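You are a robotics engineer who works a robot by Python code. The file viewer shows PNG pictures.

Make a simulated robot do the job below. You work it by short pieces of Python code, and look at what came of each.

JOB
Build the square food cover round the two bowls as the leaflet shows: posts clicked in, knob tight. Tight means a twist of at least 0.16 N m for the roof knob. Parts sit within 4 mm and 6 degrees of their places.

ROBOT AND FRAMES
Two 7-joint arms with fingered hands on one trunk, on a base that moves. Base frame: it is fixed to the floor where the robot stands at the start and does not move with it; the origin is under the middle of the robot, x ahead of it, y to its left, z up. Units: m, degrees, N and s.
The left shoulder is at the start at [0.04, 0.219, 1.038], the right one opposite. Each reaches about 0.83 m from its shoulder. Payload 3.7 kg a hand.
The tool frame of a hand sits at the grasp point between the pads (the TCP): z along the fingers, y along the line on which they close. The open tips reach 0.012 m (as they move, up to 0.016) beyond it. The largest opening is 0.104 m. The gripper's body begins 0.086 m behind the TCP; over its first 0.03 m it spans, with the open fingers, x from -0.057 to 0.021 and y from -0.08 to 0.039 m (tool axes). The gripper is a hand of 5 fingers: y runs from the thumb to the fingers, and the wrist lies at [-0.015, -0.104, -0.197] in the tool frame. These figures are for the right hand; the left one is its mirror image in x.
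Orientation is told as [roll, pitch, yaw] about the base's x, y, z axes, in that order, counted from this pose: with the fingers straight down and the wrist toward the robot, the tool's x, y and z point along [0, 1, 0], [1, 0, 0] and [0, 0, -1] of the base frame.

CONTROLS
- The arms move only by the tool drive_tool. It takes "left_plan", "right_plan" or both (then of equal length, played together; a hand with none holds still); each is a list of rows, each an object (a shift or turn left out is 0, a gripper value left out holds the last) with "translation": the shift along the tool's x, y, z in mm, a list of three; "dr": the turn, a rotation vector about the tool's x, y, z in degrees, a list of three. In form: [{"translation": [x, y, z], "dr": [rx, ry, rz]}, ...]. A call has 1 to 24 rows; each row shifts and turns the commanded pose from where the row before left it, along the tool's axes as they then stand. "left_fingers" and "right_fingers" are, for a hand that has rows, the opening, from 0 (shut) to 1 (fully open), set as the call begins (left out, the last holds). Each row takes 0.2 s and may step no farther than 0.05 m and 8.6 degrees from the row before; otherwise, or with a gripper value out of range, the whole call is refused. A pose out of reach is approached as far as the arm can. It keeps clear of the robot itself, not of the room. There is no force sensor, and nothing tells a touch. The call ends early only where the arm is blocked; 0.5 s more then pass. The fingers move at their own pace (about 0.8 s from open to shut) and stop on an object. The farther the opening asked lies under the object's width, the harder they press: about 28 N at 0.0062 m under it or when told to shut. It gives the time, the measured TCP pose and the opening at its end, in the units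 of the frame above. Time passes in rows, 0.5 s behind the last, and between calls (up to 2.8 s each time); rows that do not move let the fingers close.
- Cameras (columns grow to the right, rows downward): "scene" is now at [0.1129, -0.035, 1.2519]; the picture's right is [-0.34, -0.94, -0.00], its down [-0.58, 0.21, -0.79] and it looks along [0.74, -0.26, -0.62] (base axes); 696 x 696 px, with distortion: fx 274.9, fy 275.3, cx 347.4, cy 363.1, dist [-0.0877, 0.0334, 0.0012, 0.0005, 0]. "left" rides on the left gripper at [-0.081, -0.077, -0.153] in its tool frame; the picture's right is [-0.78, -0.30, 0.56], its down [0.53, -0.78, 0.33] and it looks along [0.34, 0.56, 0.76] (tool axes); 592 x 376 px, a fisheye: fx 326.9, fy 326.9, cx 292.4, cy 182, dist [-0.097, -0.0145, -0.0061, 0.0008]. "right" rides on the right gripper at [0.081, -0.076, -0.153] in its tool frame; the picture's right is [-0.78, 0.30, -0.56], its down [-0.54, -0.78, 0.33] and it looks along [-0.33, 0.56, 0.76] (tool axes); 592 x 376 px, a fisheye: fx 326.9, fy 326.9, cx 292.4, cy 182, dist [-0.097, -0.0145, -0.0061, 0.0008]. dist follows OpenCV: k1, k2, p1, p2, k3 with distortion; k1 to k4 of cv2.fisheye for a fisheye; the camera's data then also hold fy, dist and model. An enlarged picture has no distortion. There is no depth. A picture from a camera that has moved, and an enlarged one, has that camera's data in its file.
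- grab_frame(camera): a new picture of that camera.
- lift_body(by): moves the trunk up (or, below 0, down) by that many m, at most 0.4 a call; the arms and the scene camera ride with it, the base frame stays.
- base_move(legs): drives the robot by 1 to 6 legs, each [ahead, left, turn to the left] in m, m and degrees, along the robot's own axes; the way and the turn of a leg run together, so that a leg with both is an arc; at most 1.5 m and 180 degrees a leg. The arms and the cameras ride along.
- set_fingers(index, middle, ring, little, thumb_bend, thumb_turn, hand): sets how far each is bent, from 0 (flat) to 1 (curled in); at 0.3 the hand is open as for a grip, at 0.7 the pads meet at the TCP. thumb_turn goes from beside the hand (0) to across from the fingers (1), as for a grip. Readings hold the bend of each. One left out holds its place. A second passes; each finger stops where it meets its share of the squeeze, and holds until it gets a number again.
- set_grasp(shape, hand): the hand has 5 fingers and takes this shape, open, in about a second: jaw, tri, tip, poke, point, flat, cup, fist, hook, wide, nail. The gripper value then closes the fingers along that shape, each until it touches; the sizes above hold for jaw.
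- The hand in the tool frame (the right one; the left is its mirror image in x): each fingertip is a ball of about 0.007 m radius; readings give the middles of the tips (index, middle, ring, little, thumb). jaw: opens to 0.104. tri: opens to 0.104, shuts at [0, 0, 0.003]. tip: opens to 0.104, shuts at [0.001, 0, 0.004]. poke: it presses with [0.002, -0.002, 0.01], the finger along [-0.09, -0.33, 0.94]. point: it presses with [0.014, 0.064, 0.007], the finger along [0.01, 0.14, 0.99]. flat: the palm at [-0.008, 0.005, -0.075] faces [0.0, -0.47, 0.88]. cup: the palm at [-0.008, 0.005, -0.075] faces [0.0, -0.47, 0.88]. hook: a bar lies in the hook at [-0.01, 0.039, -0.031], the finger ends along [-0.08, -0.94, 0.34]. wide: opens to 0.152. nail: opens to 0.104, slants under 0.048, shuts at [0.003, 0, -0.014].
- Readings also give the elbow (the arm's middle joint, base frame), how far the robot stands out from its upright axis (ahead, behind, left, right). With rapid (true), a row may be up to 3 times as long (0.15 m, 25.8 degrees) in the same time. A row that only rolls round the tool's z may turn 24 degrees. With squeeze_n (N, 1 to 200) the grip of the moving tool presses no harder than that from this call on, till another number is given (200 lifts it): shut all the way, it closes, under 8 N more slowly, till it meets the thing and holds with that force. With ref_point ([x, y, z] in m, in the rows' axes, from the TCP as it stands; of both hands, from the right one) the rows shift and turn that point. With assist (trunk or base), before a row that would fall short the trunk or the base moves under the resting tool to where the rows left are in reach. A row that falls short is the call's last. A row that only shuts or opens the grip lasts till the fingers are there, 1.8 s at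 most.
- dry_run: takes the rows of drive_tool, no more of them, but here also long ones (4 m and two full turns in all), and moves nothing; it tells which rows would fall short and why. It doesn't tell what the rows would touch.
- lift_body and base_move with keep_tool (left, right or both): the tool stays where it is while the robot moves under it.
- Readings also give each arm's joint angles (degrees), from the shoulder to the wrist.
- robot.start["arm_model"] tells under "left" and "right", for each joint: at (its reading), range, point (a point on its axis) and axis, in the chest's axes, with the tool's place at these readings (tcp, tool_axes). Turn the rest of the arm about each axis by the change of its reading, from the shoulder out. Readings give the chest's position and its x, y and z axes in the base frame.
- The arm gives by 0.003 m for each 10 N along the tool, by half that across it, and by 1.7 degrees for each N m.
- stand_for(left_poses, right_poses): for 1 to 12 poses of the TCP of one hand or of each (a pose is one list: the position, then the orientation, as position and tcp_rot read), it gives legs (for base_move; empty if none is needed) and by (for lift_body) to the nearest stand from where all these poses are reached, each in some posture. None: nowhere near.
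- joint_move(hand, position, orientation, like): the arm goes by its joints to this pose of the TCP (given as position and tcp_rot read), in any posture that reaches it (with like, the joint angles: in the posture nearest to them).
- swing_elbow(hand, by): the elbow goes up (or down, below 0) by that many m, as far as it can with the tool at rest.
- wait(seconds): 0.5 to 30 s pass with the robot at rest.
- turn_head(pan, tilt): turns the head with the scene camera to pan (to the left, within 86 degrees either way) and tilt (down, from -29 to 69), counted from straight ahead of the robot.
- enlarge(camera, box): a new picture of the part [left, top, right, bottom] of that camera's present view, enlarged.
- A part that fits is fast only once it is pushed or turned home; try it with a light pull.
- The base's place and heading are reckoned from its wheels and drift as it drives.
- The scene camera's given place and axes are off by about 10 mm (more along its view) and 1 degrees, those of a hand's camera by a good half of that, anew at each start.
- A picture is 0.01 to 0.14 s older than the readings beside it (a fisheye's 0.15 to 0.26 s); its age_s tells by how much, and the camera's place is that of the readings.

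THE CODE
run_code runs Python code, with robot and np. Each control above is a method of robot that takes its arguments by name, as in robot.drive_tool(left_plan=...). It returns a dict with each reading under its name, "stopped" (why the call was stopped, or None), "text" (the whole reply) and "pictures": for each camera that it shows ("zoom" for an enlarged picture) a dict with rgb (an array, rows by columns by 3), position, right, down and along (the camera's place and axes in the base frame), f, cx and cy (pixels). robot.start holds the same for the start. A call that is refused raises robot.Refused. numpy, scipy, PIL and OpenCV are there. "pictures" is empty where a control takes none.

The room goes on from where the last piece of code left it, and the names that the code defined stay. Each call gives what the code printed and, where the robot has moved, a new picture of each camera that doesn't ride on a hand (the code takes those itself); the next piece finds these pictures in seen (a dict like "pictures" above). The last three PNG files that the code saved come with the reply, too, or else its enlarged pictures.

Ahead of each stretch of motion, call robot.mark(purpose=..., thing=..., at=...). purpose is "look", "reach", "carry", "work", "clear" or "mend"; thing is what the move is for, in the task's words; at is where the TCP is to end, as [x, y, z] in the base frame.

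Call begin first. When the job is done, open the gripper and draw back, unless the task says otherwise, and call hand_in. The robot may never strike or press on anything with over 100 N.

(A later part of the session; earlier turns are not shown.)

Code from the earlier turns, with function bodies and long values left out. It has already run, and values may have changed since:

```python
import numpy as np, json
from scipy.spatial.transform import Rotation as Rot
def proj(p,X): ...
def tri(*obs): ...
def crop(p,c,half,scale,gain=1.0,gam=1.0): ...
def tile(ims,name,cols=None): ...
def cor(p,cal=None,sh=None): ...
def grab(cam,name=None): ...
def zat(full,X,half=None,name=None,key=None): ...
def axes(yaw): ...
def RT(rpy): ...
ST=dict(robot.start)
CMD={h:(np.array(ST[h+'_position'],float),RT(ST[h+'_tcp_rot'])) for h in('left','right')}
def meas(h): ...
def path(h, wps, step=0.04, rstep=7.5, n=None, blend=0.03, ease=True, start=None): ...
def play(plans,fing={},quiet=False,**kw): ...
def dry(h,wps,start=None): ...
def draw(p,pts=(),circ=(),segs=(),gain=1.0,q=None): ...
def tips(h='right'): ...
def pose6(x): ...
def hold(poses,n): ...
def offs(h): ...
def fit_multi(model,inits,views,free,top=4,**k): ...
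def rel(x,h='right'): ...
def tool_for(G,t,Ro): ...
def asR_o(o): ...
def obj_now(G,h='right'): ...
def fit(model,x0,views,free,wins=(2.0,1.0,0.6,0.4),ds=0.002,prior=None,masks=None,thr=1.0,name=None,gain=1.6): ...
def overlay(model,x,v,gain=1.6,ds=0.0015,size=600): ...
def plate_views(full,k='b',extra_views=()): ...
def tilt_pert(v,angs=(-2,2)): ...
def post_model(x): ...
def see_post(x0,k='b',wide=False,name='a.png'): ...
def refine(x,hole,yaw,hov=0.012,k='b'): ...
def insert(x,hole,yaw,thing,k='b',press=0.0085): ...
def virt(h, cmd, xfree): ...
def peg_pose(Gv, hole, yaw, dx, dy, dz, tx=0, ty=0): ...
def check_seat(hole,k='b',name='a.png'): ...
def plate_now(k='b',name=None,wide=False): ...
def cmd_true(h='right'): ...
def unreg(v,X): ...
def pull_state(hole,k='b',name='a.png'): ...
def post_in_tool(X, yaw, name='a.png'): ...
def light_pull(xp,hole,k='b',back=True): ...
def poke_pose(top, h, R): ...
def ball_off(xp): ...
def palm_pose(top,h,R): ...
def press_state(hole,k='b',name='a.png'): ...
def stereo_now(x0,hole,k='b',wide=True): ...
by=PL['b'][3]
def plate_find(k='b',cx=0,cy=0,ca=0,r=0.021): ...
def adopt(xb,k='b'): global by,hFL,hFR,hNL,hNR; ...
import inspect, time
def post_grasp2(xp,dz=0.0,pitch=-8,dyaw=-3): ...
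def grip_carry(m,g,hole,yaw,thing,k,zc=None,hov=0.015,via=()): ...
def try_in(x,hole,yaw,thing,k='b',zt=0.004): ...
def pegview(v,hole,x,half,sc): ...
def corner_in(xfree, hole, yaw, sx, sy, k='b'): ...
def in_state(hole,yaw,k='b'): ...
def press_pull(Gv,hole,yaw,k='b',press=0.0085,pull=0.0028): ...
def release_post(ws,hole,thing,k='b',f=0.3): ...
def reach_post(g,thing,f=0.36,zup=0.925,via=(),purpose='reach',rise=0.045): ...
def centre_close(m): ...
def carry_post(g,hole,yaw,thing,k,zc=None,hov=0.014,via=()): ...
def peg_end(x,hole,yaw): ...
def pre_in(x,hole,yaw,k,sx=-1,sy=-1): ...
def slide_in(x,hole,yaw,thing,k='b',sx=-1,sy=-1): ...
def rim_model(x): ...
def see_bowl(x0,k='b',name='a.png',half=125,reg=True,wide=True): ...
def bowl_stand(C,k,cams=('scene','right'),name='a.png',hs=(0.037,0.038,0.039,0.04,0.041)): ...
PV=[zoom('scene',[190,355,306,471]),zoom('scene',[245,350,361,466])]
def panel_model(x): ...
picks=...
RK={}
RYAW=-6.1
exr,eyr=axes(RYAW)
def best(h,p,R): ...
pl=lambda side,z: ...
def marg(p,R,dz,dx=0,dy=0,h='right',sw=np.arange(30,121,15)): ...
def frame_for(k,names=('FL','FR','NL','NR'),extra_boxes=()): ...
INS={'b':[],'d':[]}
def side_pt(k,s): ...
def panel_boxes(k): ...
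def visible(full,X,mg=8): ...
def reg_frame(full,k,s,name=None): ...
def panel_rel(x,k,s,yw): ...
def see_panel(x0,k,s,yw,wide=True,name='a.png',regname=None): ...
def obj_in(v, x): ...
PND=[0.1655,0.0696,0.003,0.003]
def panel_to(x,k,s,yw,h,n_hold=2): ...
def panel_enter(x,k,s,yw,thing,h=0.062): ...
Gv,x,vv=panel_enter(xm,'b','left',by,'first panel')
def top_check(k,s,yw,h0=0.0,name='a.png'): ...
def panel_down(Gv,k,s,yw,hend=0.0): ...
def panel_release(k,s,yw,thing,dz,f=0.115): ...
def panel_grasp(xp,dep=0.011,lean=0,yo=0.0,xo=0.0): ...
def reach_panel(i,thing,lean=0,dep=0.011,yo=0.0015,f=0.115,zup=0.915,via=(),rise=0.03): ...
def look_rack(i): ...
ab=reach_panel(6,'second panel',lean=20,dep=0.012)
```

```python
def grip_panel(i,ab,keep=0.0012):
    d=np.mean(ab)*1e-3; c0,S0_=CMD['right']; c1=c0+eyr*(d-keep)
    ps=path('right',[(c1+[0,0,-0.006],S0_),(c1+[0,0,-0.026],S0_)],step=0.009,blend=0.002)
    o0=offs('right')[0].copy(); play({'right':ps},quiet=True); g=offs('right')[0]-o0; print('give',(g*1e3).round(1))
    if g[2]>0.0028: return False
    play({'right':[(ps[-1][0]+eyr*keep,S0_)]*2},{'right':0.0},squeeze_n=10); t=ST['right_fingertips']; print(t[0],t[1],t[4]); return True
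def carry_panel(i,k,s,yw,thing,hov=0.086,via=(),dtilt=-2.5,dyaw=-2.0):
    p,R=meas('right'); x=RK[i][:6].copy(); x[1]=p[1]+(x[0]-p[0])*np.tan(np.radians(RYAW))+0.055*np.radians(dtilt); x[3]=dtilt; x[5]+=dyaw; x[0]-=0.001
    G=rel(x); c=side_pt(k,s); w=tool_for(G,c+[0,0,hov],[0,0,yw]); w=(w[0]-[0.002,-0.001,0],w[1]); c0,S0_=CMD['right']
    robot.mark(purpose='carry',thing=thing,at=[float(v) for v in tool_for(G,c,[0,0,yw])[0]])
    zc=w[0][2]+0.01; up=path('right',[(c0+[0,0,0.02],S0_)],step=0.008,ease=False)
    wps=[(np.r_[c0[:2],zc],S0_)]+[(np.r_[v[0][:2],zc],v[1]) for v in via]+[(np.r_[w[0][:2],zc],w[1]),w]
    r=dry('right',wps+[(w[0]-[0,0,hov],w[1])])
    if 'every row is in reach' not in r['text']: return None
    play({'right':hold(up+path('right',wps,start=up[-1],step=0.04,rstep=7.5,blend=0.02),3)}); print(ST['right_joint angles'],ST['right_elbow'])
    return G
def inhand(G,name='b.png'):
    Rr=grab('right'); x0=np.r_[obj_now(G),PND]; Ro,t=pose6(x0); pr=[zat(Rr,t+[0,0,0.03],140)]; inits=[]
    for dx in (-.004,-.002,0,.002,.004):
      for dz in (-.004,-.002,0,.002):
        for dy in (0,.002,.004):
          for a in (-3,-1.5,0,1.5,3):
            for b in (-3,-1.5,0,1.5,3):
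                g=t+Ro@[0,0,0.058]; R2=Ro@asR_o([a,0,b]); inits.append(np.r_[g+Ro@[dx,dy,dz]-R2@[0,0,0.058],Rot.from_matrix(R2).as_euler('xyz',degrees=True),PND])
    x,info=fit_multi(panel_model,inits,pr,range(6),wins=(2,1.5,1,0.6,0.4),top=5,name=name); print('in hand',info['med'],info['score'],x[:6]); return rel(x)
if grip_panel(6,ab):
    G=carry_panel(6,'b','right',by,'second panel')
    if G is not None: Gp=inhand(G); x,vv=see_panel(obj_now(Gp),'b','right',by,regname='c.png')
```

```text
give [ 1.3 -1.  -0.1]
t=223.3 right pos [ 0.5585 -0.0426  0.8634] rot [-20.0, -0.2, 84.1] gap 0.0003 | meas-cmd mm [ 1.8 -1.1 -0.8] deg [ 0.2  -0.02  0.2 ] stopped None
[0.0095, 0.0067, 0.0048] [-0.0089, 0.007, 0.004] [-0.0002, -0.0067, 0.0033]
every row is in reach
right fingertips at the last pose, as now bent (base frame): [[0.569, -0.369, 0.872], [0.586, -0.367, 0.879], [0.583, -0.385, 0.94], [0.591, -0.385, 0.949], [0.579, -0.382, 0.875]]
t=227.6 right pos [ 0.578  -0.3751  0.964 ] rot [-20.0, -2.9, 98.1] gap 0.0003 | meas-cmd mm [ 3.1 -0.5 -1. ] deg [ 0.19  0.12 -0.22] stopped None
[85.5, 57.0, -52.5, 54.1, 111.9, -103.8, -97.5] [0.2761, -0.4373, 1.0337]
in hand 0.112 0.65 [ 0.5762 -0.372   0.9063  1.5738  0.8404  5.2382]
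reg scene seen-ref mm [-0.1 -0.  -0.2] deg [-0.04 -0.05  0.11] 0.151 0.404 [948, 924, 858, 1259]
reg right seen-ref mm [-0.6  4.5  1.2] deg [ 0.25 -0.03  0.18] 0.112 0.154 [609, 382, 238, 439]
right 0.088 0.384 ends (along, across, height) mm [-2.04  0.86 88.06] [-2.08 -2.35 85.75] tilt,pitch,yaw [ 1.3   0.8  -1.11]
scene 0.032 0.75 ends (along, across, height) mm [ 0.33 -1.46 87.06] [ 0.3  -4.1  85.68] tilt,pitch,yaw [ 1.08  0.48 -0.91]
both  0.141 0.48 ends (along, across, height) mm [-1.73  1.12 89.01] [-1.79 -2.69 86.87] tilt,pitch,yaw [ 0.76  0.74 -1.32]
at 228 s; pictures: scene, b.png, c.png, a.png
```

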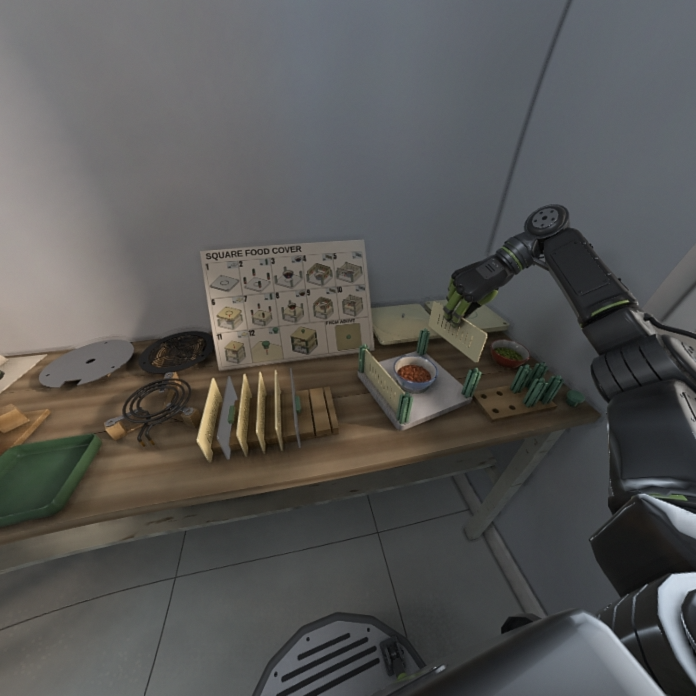

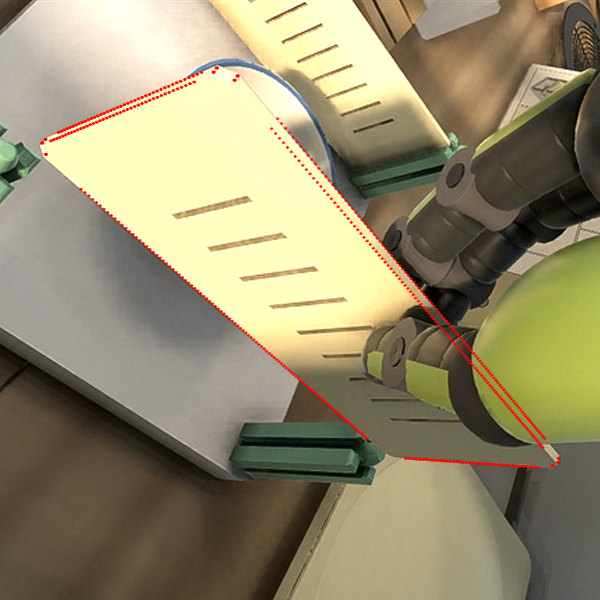

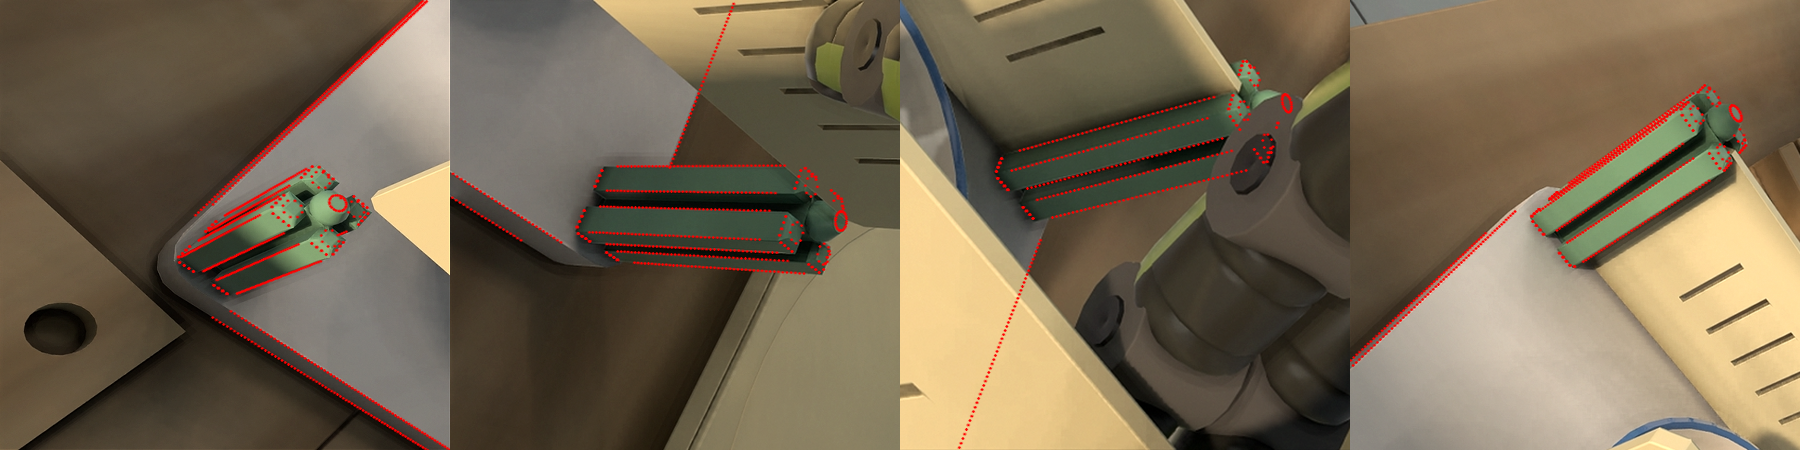

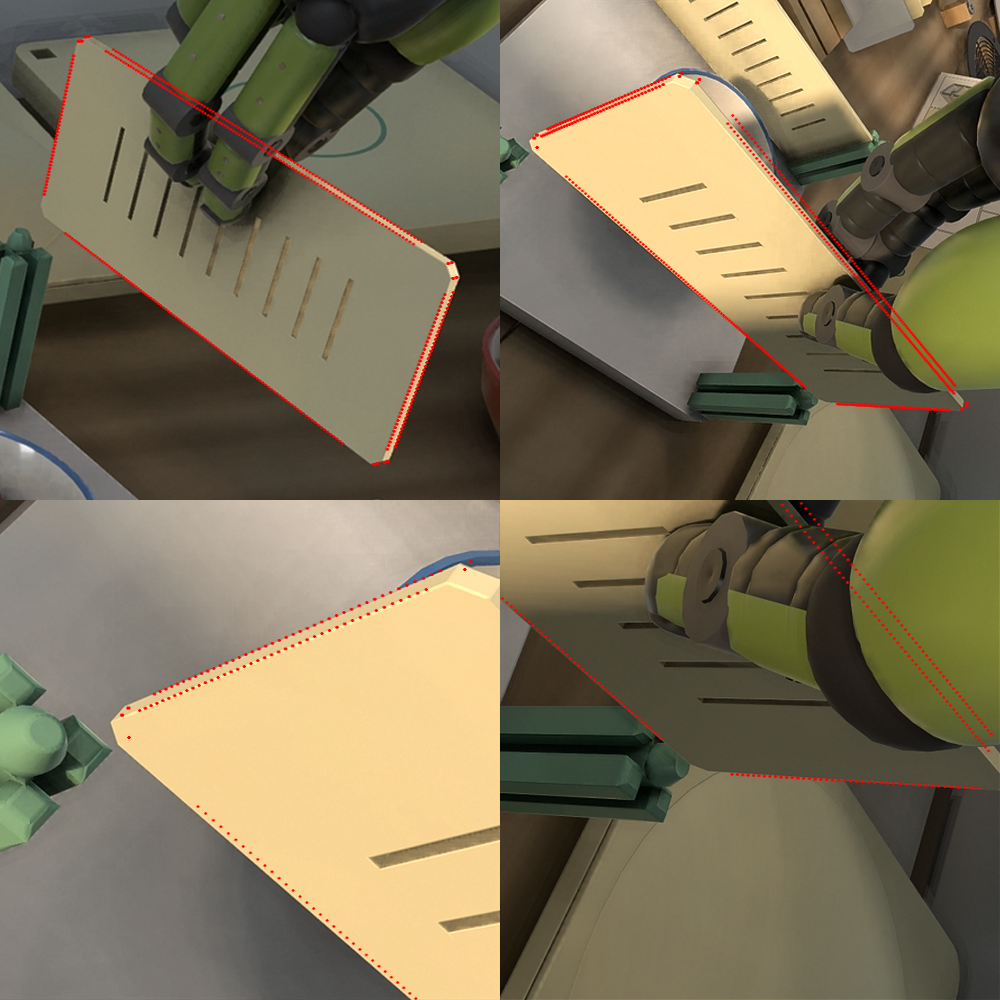

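```python
PND=[0.165,0.0693,0.003,0.003]
def fuse(x1,x2,ps,pr,k,s,yw,wr=0.5):
    m=lambda x:x[:3]+pose6(x)[0]@[0,0,0.025]
    X,e=tri((cor(pr[0]),proj(cor(pr[0]),m(x1))),(cor(ps[0]),proj(cor(ps[0]),m(x2))))
    Ra,Rb=pose6(x1)[0],pose6(x2)[0]; R=Ra@Rot.from_rotvec((1-wr)*Rot.from_matrix(Ra.T@Rb).as_rotvec()).as_matrix()
    X=0.7*X+0.3*m(x1); x=np.r_[X-R@[0,0,0.025],Rot.from_matrix(R).as_euler('xyz',degrees=True),PND]; print('fused miss',e,end=' '); panel_rel(x,k,s,yw); return x
def see_panel(x0,k,s,yw,wide=True,name='a.png',regname=None):
    S=grab('scene'); Rr=grab('right'); Vs=reg_frame(S,k,s); Vr=reg_frame(Rr,k,s,regname)
    x0=np.r_[x0[:6],PND]; Ro,t=pose6(x0); mid=t+[0,0,0.03]; ends=[t+Ro@[e*0.075,0,0.015] for e in(-1,1)]
    xr=obj_in(Rr,x0); ps=[zat(S,mid)]; pr=[zat(Rr,mid,140)]+[zat(Rr,X,55) for X in ends if visible(Rr,X)]
    rg=np.arange(-.002,.0021,.001) if wide else (0,); Rr0,t0=pose6(xr)
    inits=[np.r_[t0+Ro@[dx,dy,0],Rot.from_matrix(Rr0@asR_o([a,0,b])).as_euler('xyz',degrees=True),PND] for dx in rg for dy in rg for a in ((-1,0,1) if wide else (0,)) for b in ((-.7,0,.7) if wide else (0,))]
    x1,i1=fit_multi(panel_model,inits,pr,range(6),wins=(1.5,1,0.6,0.4),top=3); print('right',i1['med'],i1['score'],end=' '); panel_rel(x1,k,s,yw)
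    pri=lambda z:np.r_[(z[:3]-x1[:3])/0.003,(z[3:6]-x1[3:6])/0.7]*0.5
    x2,i2=fit_multi(panel_model,[x1+np.r_[d,np.zeros(7)] for d in np.r_[np.zeros((1,3)),np.eye(3)*.001,-np.eye(3)*.001,np.eye(3)*.002,-np.eye(3)*.002]],ps,range(6),wins=(1.5,1,0.6,0.4),top=3,prior=pri); print('scene',i2['med'],i2['score'],end=' '); panel_rel(x2,k,s,yw)
    x=fuse(x1,x2,ps,pr,k,s,yw)
    if name: tile([overlay(panel_model,x2,ps[0],1.2,size=500)]+[overlay(panel_model,x1,v,1.1,size=500) for v in pr],name,2)
    return x,(x1,x2,ps,pr)
x=fuse(*vv,'b','right',by); Gp=inhand(Gp,None)
x,vv=panel_to(x,'b','right',by,0.0745)
```

```text
fused miss [0.5, 0.5] ends (along, across, height) mm [-1.84  0.61 88.22] [-1.87 -2.3  86.38] tilt,pitch,yaw [ 1.19  0.64 -1.01]
in hand 0.101 0.536 [ 0.5772 -0.3719  0.898  -1.3849  1.6355  5.5605]
t=228.9 right pos [ 0.5786 -0.3712  0.9516] rot [-20.5, -2.0, 99.0] gap 0.0003 | meas-cmd mm [ 2.8  1.2 -0.5] deg [ 0.49  0.25 -0.36] stopped None
reg scene seen-ref mm [-0.1 -0.  -0.1] deg [-0.03 -0.05  0.11] 0.157 0.404 [954, 922, 851, 1258]
reg right seen-ref mm [-2.1  5.3  0.5] deg [ 0.22 -0.06  0.11] 0.105 0.147 [572, 368, 208, 421]
right 0.191 0.233 ends (along, across, height) mm [ 0.94  3.91 66.5 ] [ 0.91  0.78 66.61] tilt,pitch,yaw [-0.56 -0.04 -1.09]
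scene 0.058 0.355 ends (along, across, height) mm [ 1.48  1.87 64.69] [ 1.41  1.33 69.42] tilt,pitch,yaw [ 0.9  -1.64 -0.18]
fused miss [0.0, 0.0] ends (along, across, height) mm [ 0.7   3.12 66.1 ] [ 0.67  1.3  68.51] tilt,pitch,yaw [ 0.17 -0.84 -0.63]
at 229 s; pictures: scene, a.png
```

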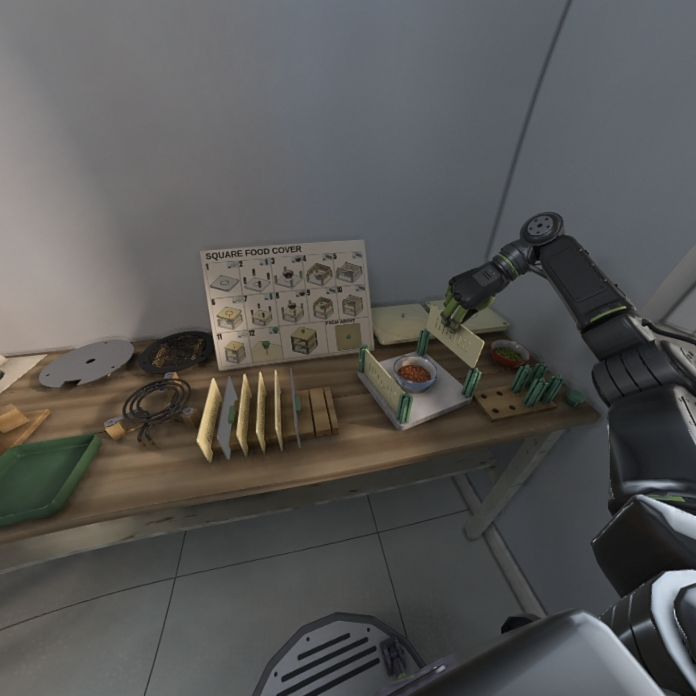

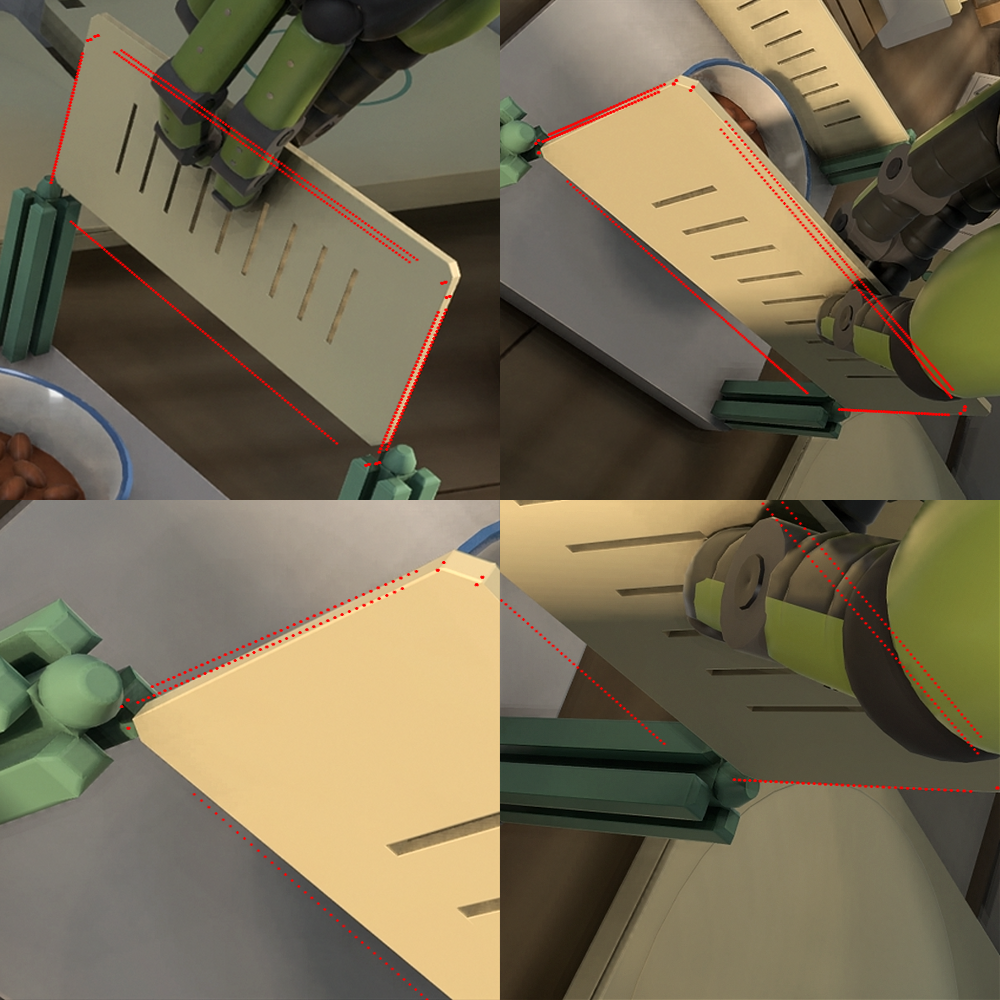

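```python
R_=RT([-20.0,-2.9,98.1]); Ro_,t_=pose6([0.5762,-0.372,0.9066,1.5738,0.8404,5.2382]); Gp=(R_.T@(t_-np.array([0.578,-0.3751,0.964])),R_.T@Ro_)
x,vv=see_panel(obj_now(Gp),'b','right',by)
```

```text
reg scene seen-ref mm [-0.1 -0.  -0.1] deg [-0.03 -0.05  0.11] 0.157 0.404 [947, 926, 851, 1256]
reg right seen-ref mm [-2.1  5.3  0.5] deg [ 0.25 -0.07  0.15] 0.122 0.146 [576, 362, 212, 408]
right 0.189 0.257 ends (along, across, height) mm [ 2.65  7.06 72.6 ] [ 2.54  1.54 75.37] tilt,pitch,yaw [-0.12 -0.96 -1.92]
scene 0.033 0.277 ends (along, across, height) mm [ 0.85  5.47 69.89] [ 0.7   1.56 75.56] tilt,pitch,yaw [ 0.47 -1.97 -1.36]
fused miss [1.3, 1.3] ends (along, across, height) mm [ 1.76  6.35 71.78] [ 1.64  1.64 76.01] tilt,pitch,yaw [ 0.18 -1.47 -1.63]
at 229 s; pictures: a.png
```

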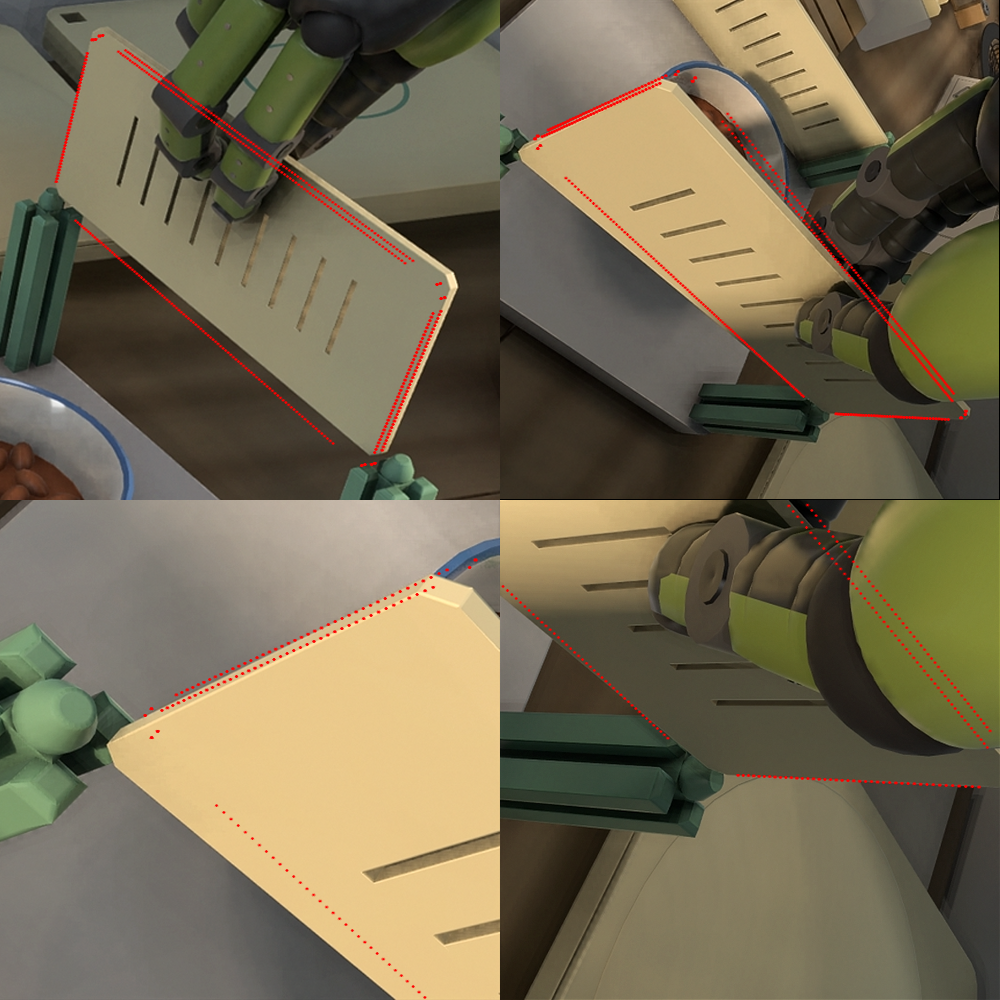

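```python
rng=np.random.default_rng(0)
def jitter(x0,n,sp,sr,piv=0.035):
    Ro,t=pose6(x0); g=t+Ro@[0,0,piv]; out=[]
    for i in range(n):
        s=(i>0)*rng.uniform(0.3,1.3); R2=Ro@asR_o(rng.normal(size=3)*sr*s); out.append(np.r_[g+Ro@(rng.normal(size=3)*sp*s)-R2@[0,0,piv],Rot.from_matrix(R2).as_euler('xyz',degrees=True),x0[6:]])
    return out
def search(model,x0,V,sp=0.0025,sr=1.5,n=600,top=8,wins=(3,2,1,0.6,0.4),prior=None,piv=0.035):
    x,info=fit_multi(model,jitter(x0,n,sp,sr,piv),V,range(6),wins=wins,top=top,prior=prior)
    x2,i2=fit_multi(model,jitter(x,n//3,sp/2.5,np.array(sr)/2.5,piv),V,range(6),wins=(1,0.6,0.4),top=4,prior=prior)
    return (x2,i2) if i2['score']>=info['score'] else (x,info)
t0=time.time(); x1,x2,ps,pr=vv; xn=np.r_[side_pt('b','right')+[0,0,0.0745],0,0,by,PND]
x1,i1=search(panel_model,xn,pr); print(i1['med'],i1['score'],time.time()-t0); panel_rel(x1,'b','right',by)
x2,i2=search(panel_model,x1,ps,0.0015,0.5,n=300,top=4); print(i2['med'],i2['score']); panel_rel(x2,'b','right',by); x=fuse(x1,x2,ps,pr,'b','right',by)
tile([overlay(panel_model,x2,ps[0],1.2,size=500)]+[overlay(panel_model,x1,v,1.1,size=500) for v in pr],'a.png',2)
print(obj_now(Gp),unreg(pr[0],x1[:3]))
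```

```text
0.077 0.393 10.960037231445312
ends (along, across, height) mm [ 1.6   1.68 72.08] [ 1.48  1.08 78.36] tilt,pitch,yaw [ 0.3  -2.18 -0.21]
0.026 0.747
ends (along, across, height) mm [ 1.98  0.71 71.73] [ 1.84  0.4  78.49] tilt,pitch,yaw [ 0.11 -2.35 -0.11]
fused miss [0.0, 0.0] ends (along, across, height) mm [ 1.49  1.44 72.18] [ 1.36  0.99 78.69] tilt,pitch,yaw [ 0.2  -2.26 -0.16]
[ 0.5774 -0.3689  0.8941  0.7     0.2963  6.1082] [ 0.578  -0.3687  0.8939]
at 229 s; pictures: a.png
```

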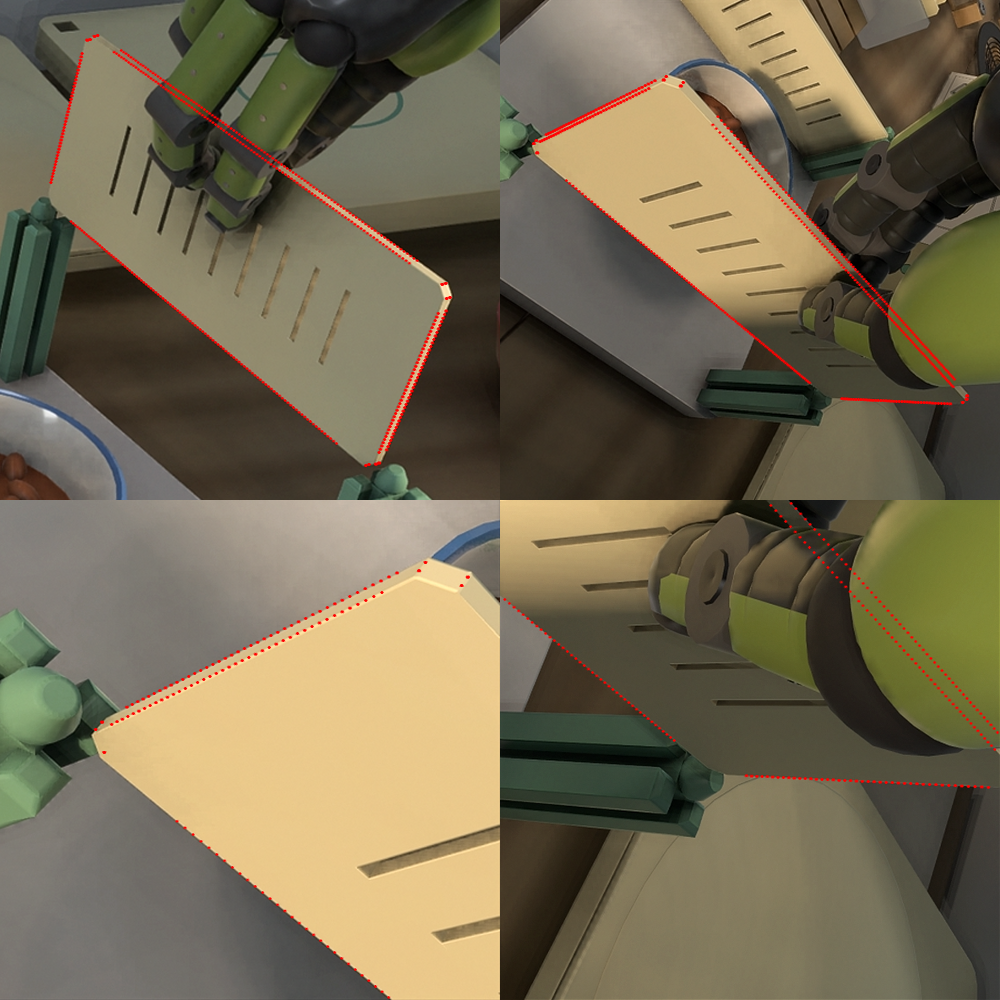

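```python
def see_panel(x0,k,s,yw,name='a.png',regname=None,sp=0.0025,sr=1.5):
    S=grab('scene'); Rr=grab('right'); Vs=reg_frame(S,k,s); Vr=reg_frame(Rr,k,s,regname)
    x0=np.r_[x0[:6],PND]; Ro,t=pose6(x0); mid=t+[0,0,0.03]; ends=[t+Ro@[e*0.075,0,0.015] for e in(-1,1)]
    ps=[zat(S,mid)]; pr=[zat(Rr,mid,140)]+[zat(Rr,X,55) for X in ends if visible(Rr,X)]
    x1,i1=search(panel_model,x0,pr,sp,sr); print('right',i1['med'],i1['score'],end=' '); panel_rel(x1,k,s,yw)
    pri=lambda z:np.r_[(z[:3]-x1[:3])/0.003,(z[3:6]-x1[3:6])/0.7]*0.5
    x2,i2=search(panel_model,x1,ps,0.0015,0.5,n=300,top=4,prior=pri); print('scene',i2['med'],i2['score'],end=' '); panel_rel(x2,k,s,yw)
    x=fuse(x1,x2,ps,pr,k,s,yw)
    if name: tile([overlay(panel_model,x2,ps[0],1.2,size=500)]+[overlay(panel_model,x1,v,1.1,size=500) for v in pr],name,2)
    return x,(x1,x2,ps,pr)
def panel_to(x,k,s,yw,h,n_hold=2):
    Gv=virt('right',CMD['right'],x); c=side_pt(k,s); hx=x[2]-c[2]
    w0=tool_for(Gv,c+[0,0,max(h,min(hx,0.082))],[0,0,yw]); w=tool_for(Gv,c+[0,0,h],[0,0,yw])
    ps=path('right',[w0],step=0.005,rstep=1.5)
    if np.linalg.norm(w0[0]-w[0])>0.0015: ps+=path('right',[w],start=w0,step=0.004,ease=False)
    else: ps[-1]=w
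    play({'right':hold(ps,n_hold)})
    return see_panel(np.r_[c+[0,0,h],0,0,yw],k,s,yw)
def panel_enter(x,k,s,yw,thing,h=0.062):
    Gv=virt('right',CMD['right'],x); c=side_pt(k,s); o0=offs('right')[0].copy()
    robot.mark(purpose='work',thing=thing,at=[float(v) for v in tool_for(Gv,c,[0,0,yw])[0]])
    hs=[0.0735,0.071,0.0685,0.0655,h]
    play({'right':[tool_for(Gv,c+[0,0,z],[0,0,yw]) for z in hs]}); g=offs('right')[0]-o0; print('give',(g*1e3).round(1))
    x,vv=see_panel(np.r_[c+[0,0,h+0.001],0,0,yw],k,s,yw); return Gv,x,vv
x,vv=panel_to(x,'b','right',by,0.075,n_hold=1)
```

```text
t=229.8 right pos [ 0.5775 -0.3739  0.9511] rot [-18.5, -1.4, 99.6] gap 0.0003 | meas-cmd mm [ 0.7 -0.6 -0.7] deg [ 0.01 -0.1   0.14] stopped None
reg scene seen-ref mm [-0.1 -0.1 -0.1] deg [-0.03 -0.05  0.11] 0.157 0.401 [938, 927, 846, 1256]
reg right seen-ref mm [-3.1  3.6 -0.9] deg [0.06 0.31 0.15] 0.125 0.141 [555, 368, 196, 422]
right 0.066 0.383 ends (along, across, height) mm [ 0.54  0.21 74.79] [ 0.53  1.29 76.32] tilt,pitch,yaw [-0.01 -0.53  0.38]
scene 0.026 0.711 ends (along, across, height) mm [-0.05 -1.5  74.63] [-0.06 -0.28 75.71] tilt,pitch,yaw [-0.39 -0.38  0.42]
fused miss [0.4, 0.4] ends (along, across, height) mm [-0.17 -0.31 75.29] [-0.18  0.85 76.6 ] tilt,pitch,yaw [-0.2  -0.45  0.4 ]
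at 230 s; pictures: scene, a.png
```

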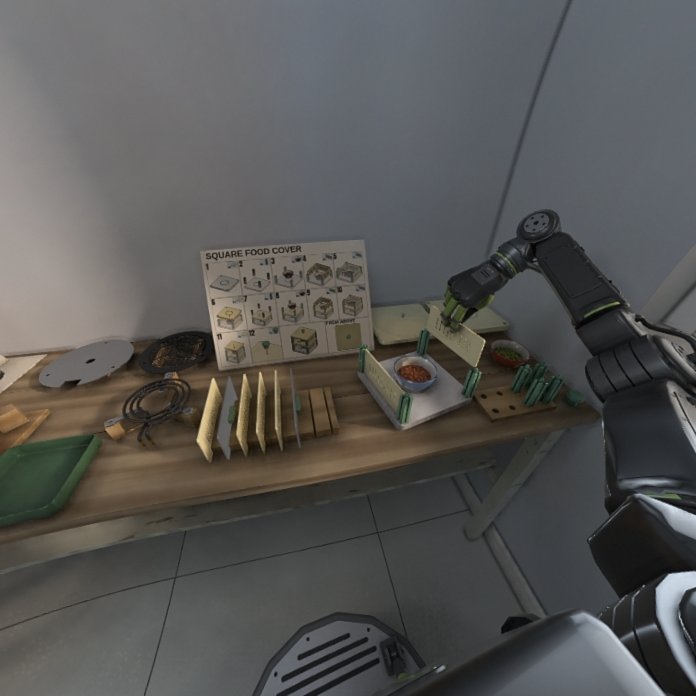

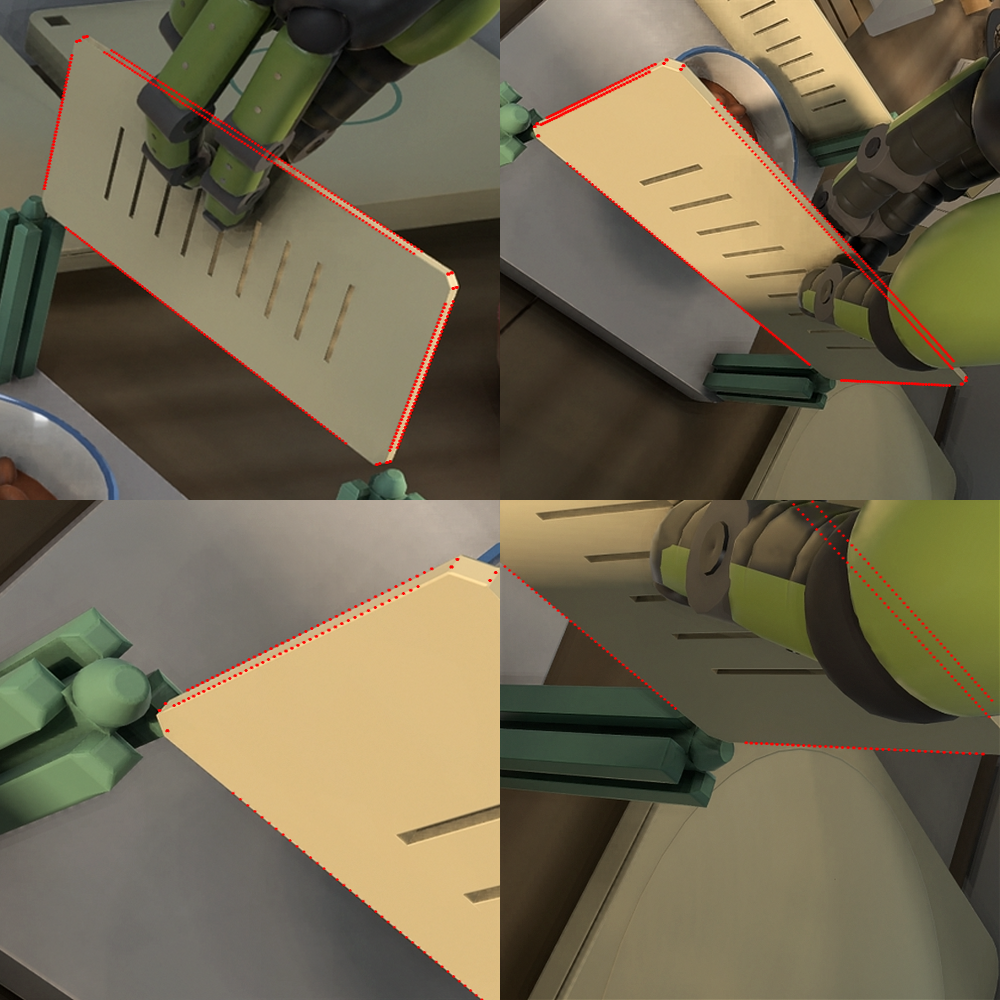

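```python
Gv,x,vv=panel_enter(x,'b','right',by,'second panel')
```

```text
t=231.1 right pos [ 0.5801 -0.3742  0.9386] rot [-18.0, -1.8, 99.1] gap 0.0003 | meas-cmd mm [ 2.6 -0.5  0.7] deg [ 0.18 -0.02  0.05] stopped None
give [1.9 0.1 1.4]
reg scene seen-ref mm [-0.6  0.3  0.4] deg [ 0.04 -0.02  0.12] 0.151 0.361 [863, 817, 843, 1250]
reg right seen-ref mm [-1.8  4.2 -1.8] deg [ 0.16 -0.26 -0.05] 0.165 0.126 [513, 341, 153, 418]
right 0.08 0.394 ends (along, across, height) mm [-1.74 -4.13 70.16] [-2.24  1.15 58.52] tilt,pitch,yaw [-0.49  4.05  1.84]
scene 0.038 0.684 ends (along, across, height) mm [-3.01 -5.26 69.57] [-3.77 -0.36 54.51] tilt,pitch,yaw [-0.78  5.24  1.71]
fused miss [1.2, 1.2] ends (along, across, height) mm [-2.52 -4.18 70.46] [-3.13  0.92 57.11] tilt,pitch,yaw [-0.63  4.64  1.78]
at 231 s; pictures: scene, a.png
```

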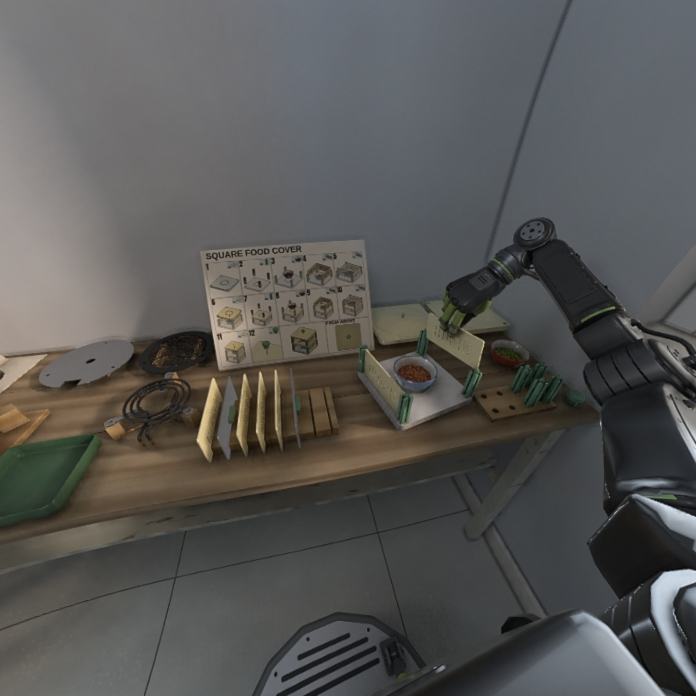

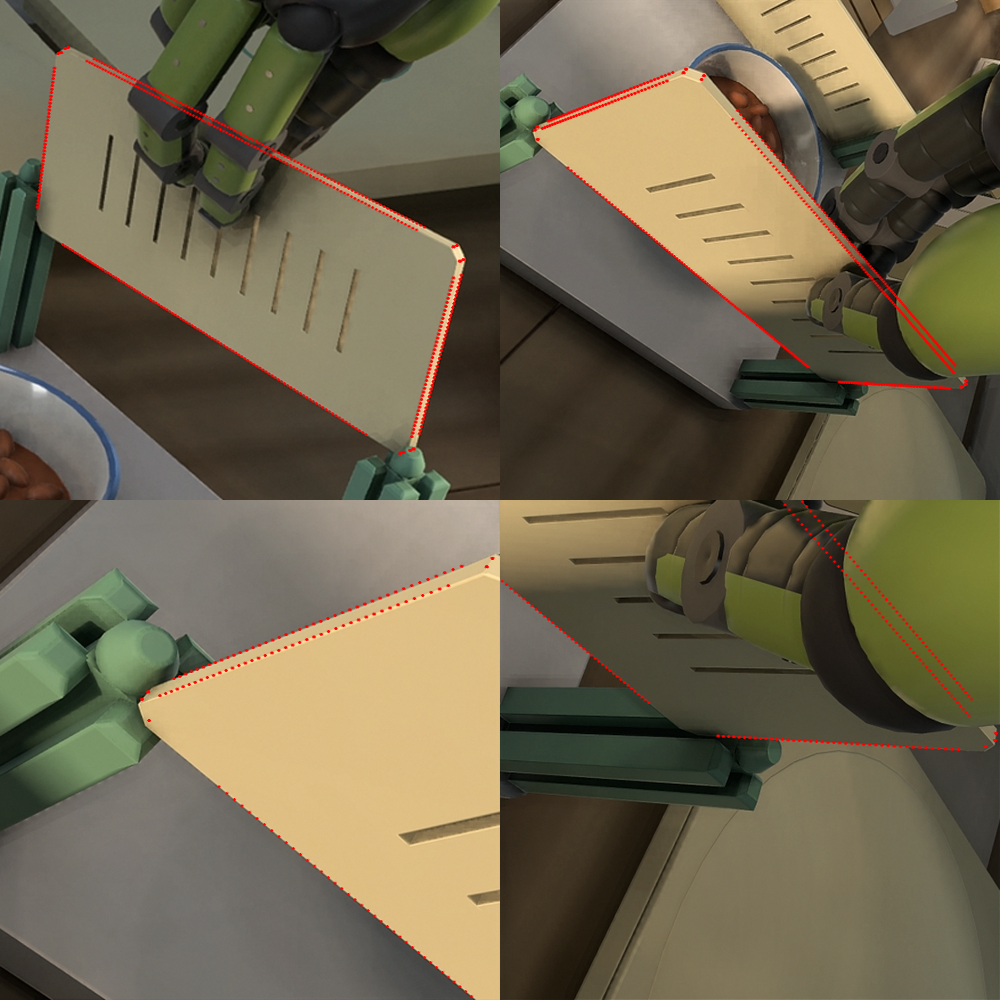

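```python
robot.mark(purpose='mend',thing='second panel',at=[float(v) for v in side_pt('b','right')+[0,0,0.06]])
Gv=virt('right',CMD['right'],x); c=side_pt('b','right'); ex,ey=axes(by); Rz=asR_o([0,0,by])
wA=tool_for(Gv,c+ex*-0.0008+ey*0.0004+[0,0,0.0648],Rz@asR_o([0,4.6,-0.1]))
play({'right':hold(path('right',[wA],step=0.002,rstep=1.0),1)})
x,vv=see_panel(np.r_[c+[0,0,0.0645],Rot.from_matrix(Rz@asR_o([0,4.3,0])).as_euler('xyz',degrees=True)],'b','right',by)
```

```text
t=232.2 right pos [ 0.5811 -0.3725  0.9402] rot [-17.9, -2.3, 97.3] gap 0.0003 | meas-cmd mm [ 1.7 -0.3  1.3] deg [0.03 0.11 0.18] stopped None
reg scene seen-ref mm [-0.3  0.1  0.1] deg [ 0.01 -0.04  0.11] 0.143 0.371 [890, 864, 844, 1250]
reg right seen-ref mm [-1.7  5.1 -0.6] deg [ 0.23  0.15 -0.22] 0.11 0.123 [409, 333, 185, 432]
right 0.078 0.389 ends (along, across, height) mm [-3.1  -3.18 70.38] [-3.79  0.68 55.82] tilt,pitch,yaw [-1.15  5.06  1.35]
scene 0.034 0.677 ends (along, across, height) mm [-2.11 -3.36 69.88] [-2.85 -0.48 54.49] tilt,pitch,yaw [-1.51  5.36  1.  ]
fused miss [0.1, 0.1] ends (along, across, height) mm [-2.9  -2.84 70.36] [-3.61  0.53 55.37] tilt,pitch,yaw [-1.33  5.21  1.18]
at 232 s; pictures: scene, a.png
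```

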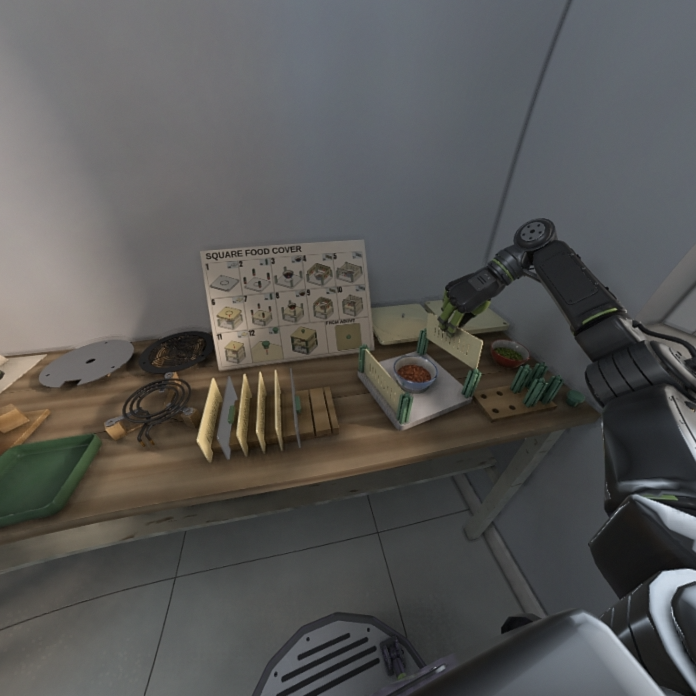

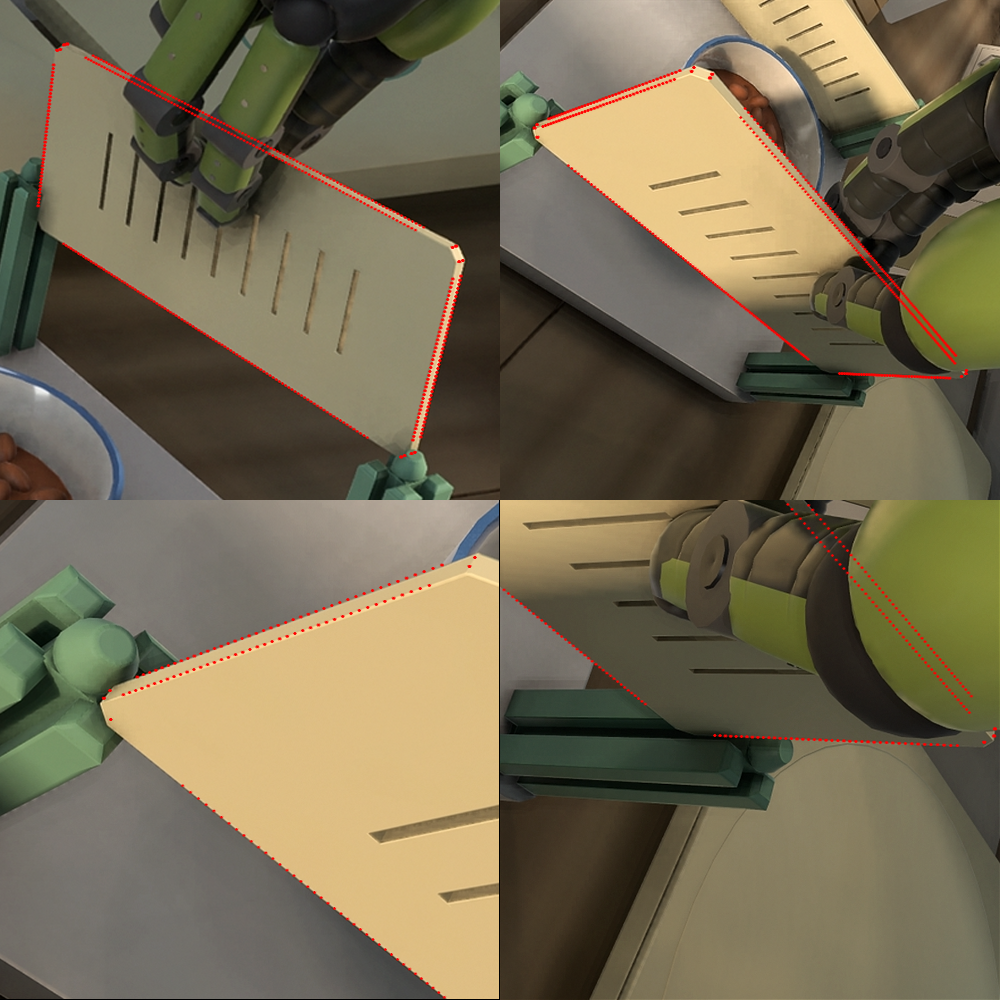

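```python
Gv=virt('right',CMD['right'],x)
w1=tool_for(Gv,c+ex*-0.002+ey*-0.001+[0,0,0.0675],Rz@asR_o([-1.0,4.8,1.18]))
w2=tool_for(Gv,c+ex*-0.0002+ey*-0.0006+[0,0,0.0695],Rz@asR_o([-0.5,3.2,1.0]))
play({'right':hold([w1]+path('right',[w2],start=w1,step=0.002,rstep=1.0,ease=False),1)})
x,vv=see_panel(np.r_[c+[0,0,0.0695],Rot.from_matrix(Rz@asR_o([0,3.0,0.5])).as_euler('xyz',degrees=True)],'b','right',by)
```

```text
t=233.1 right pos [ 0.5825 -0.3732  0.9446] rot [-19.6, -3.1, 97.2] gap 0.0003 | meas-cmd mm [ 2.  -0.8 -1.1] deg [-0.04  0.41  0.25] stopped None
reg scene seen-ref mm [-0.2  0.   0.1] deg [-0.02 -0.06  0.12] 0.13 0.393 [919, 904, 849, 1260]
reg right seen-ref mm [-0.7  3.8  0.1] deg [-0.01 -0.56  0.13] 0.128 0.146 [595, 343, 219, 429]
right 0.069 0.385 ends (along, across, height) mm [ 0.28 -0.12 72.62] [-0.    0.93 62.99] tilt,pitch,yaw [0.07 3.34 0.37]
scene 0.032 0.733 ends (along, across, height) mm [ 0.51 -1.62 73.32] [ 0.25  0.2  64.38] tilt,pitch,yaw [-0.03  3.11  0.63]
fused miss [0.4, 0.4] ends (along, across, height) mm [-0.08 -0.75 73.31] [-0.34  0.69 64.02] tilt,pitch,yaw [0.02 3.23 0.5 ]
at 233 s; pictures: scene, a.png
```

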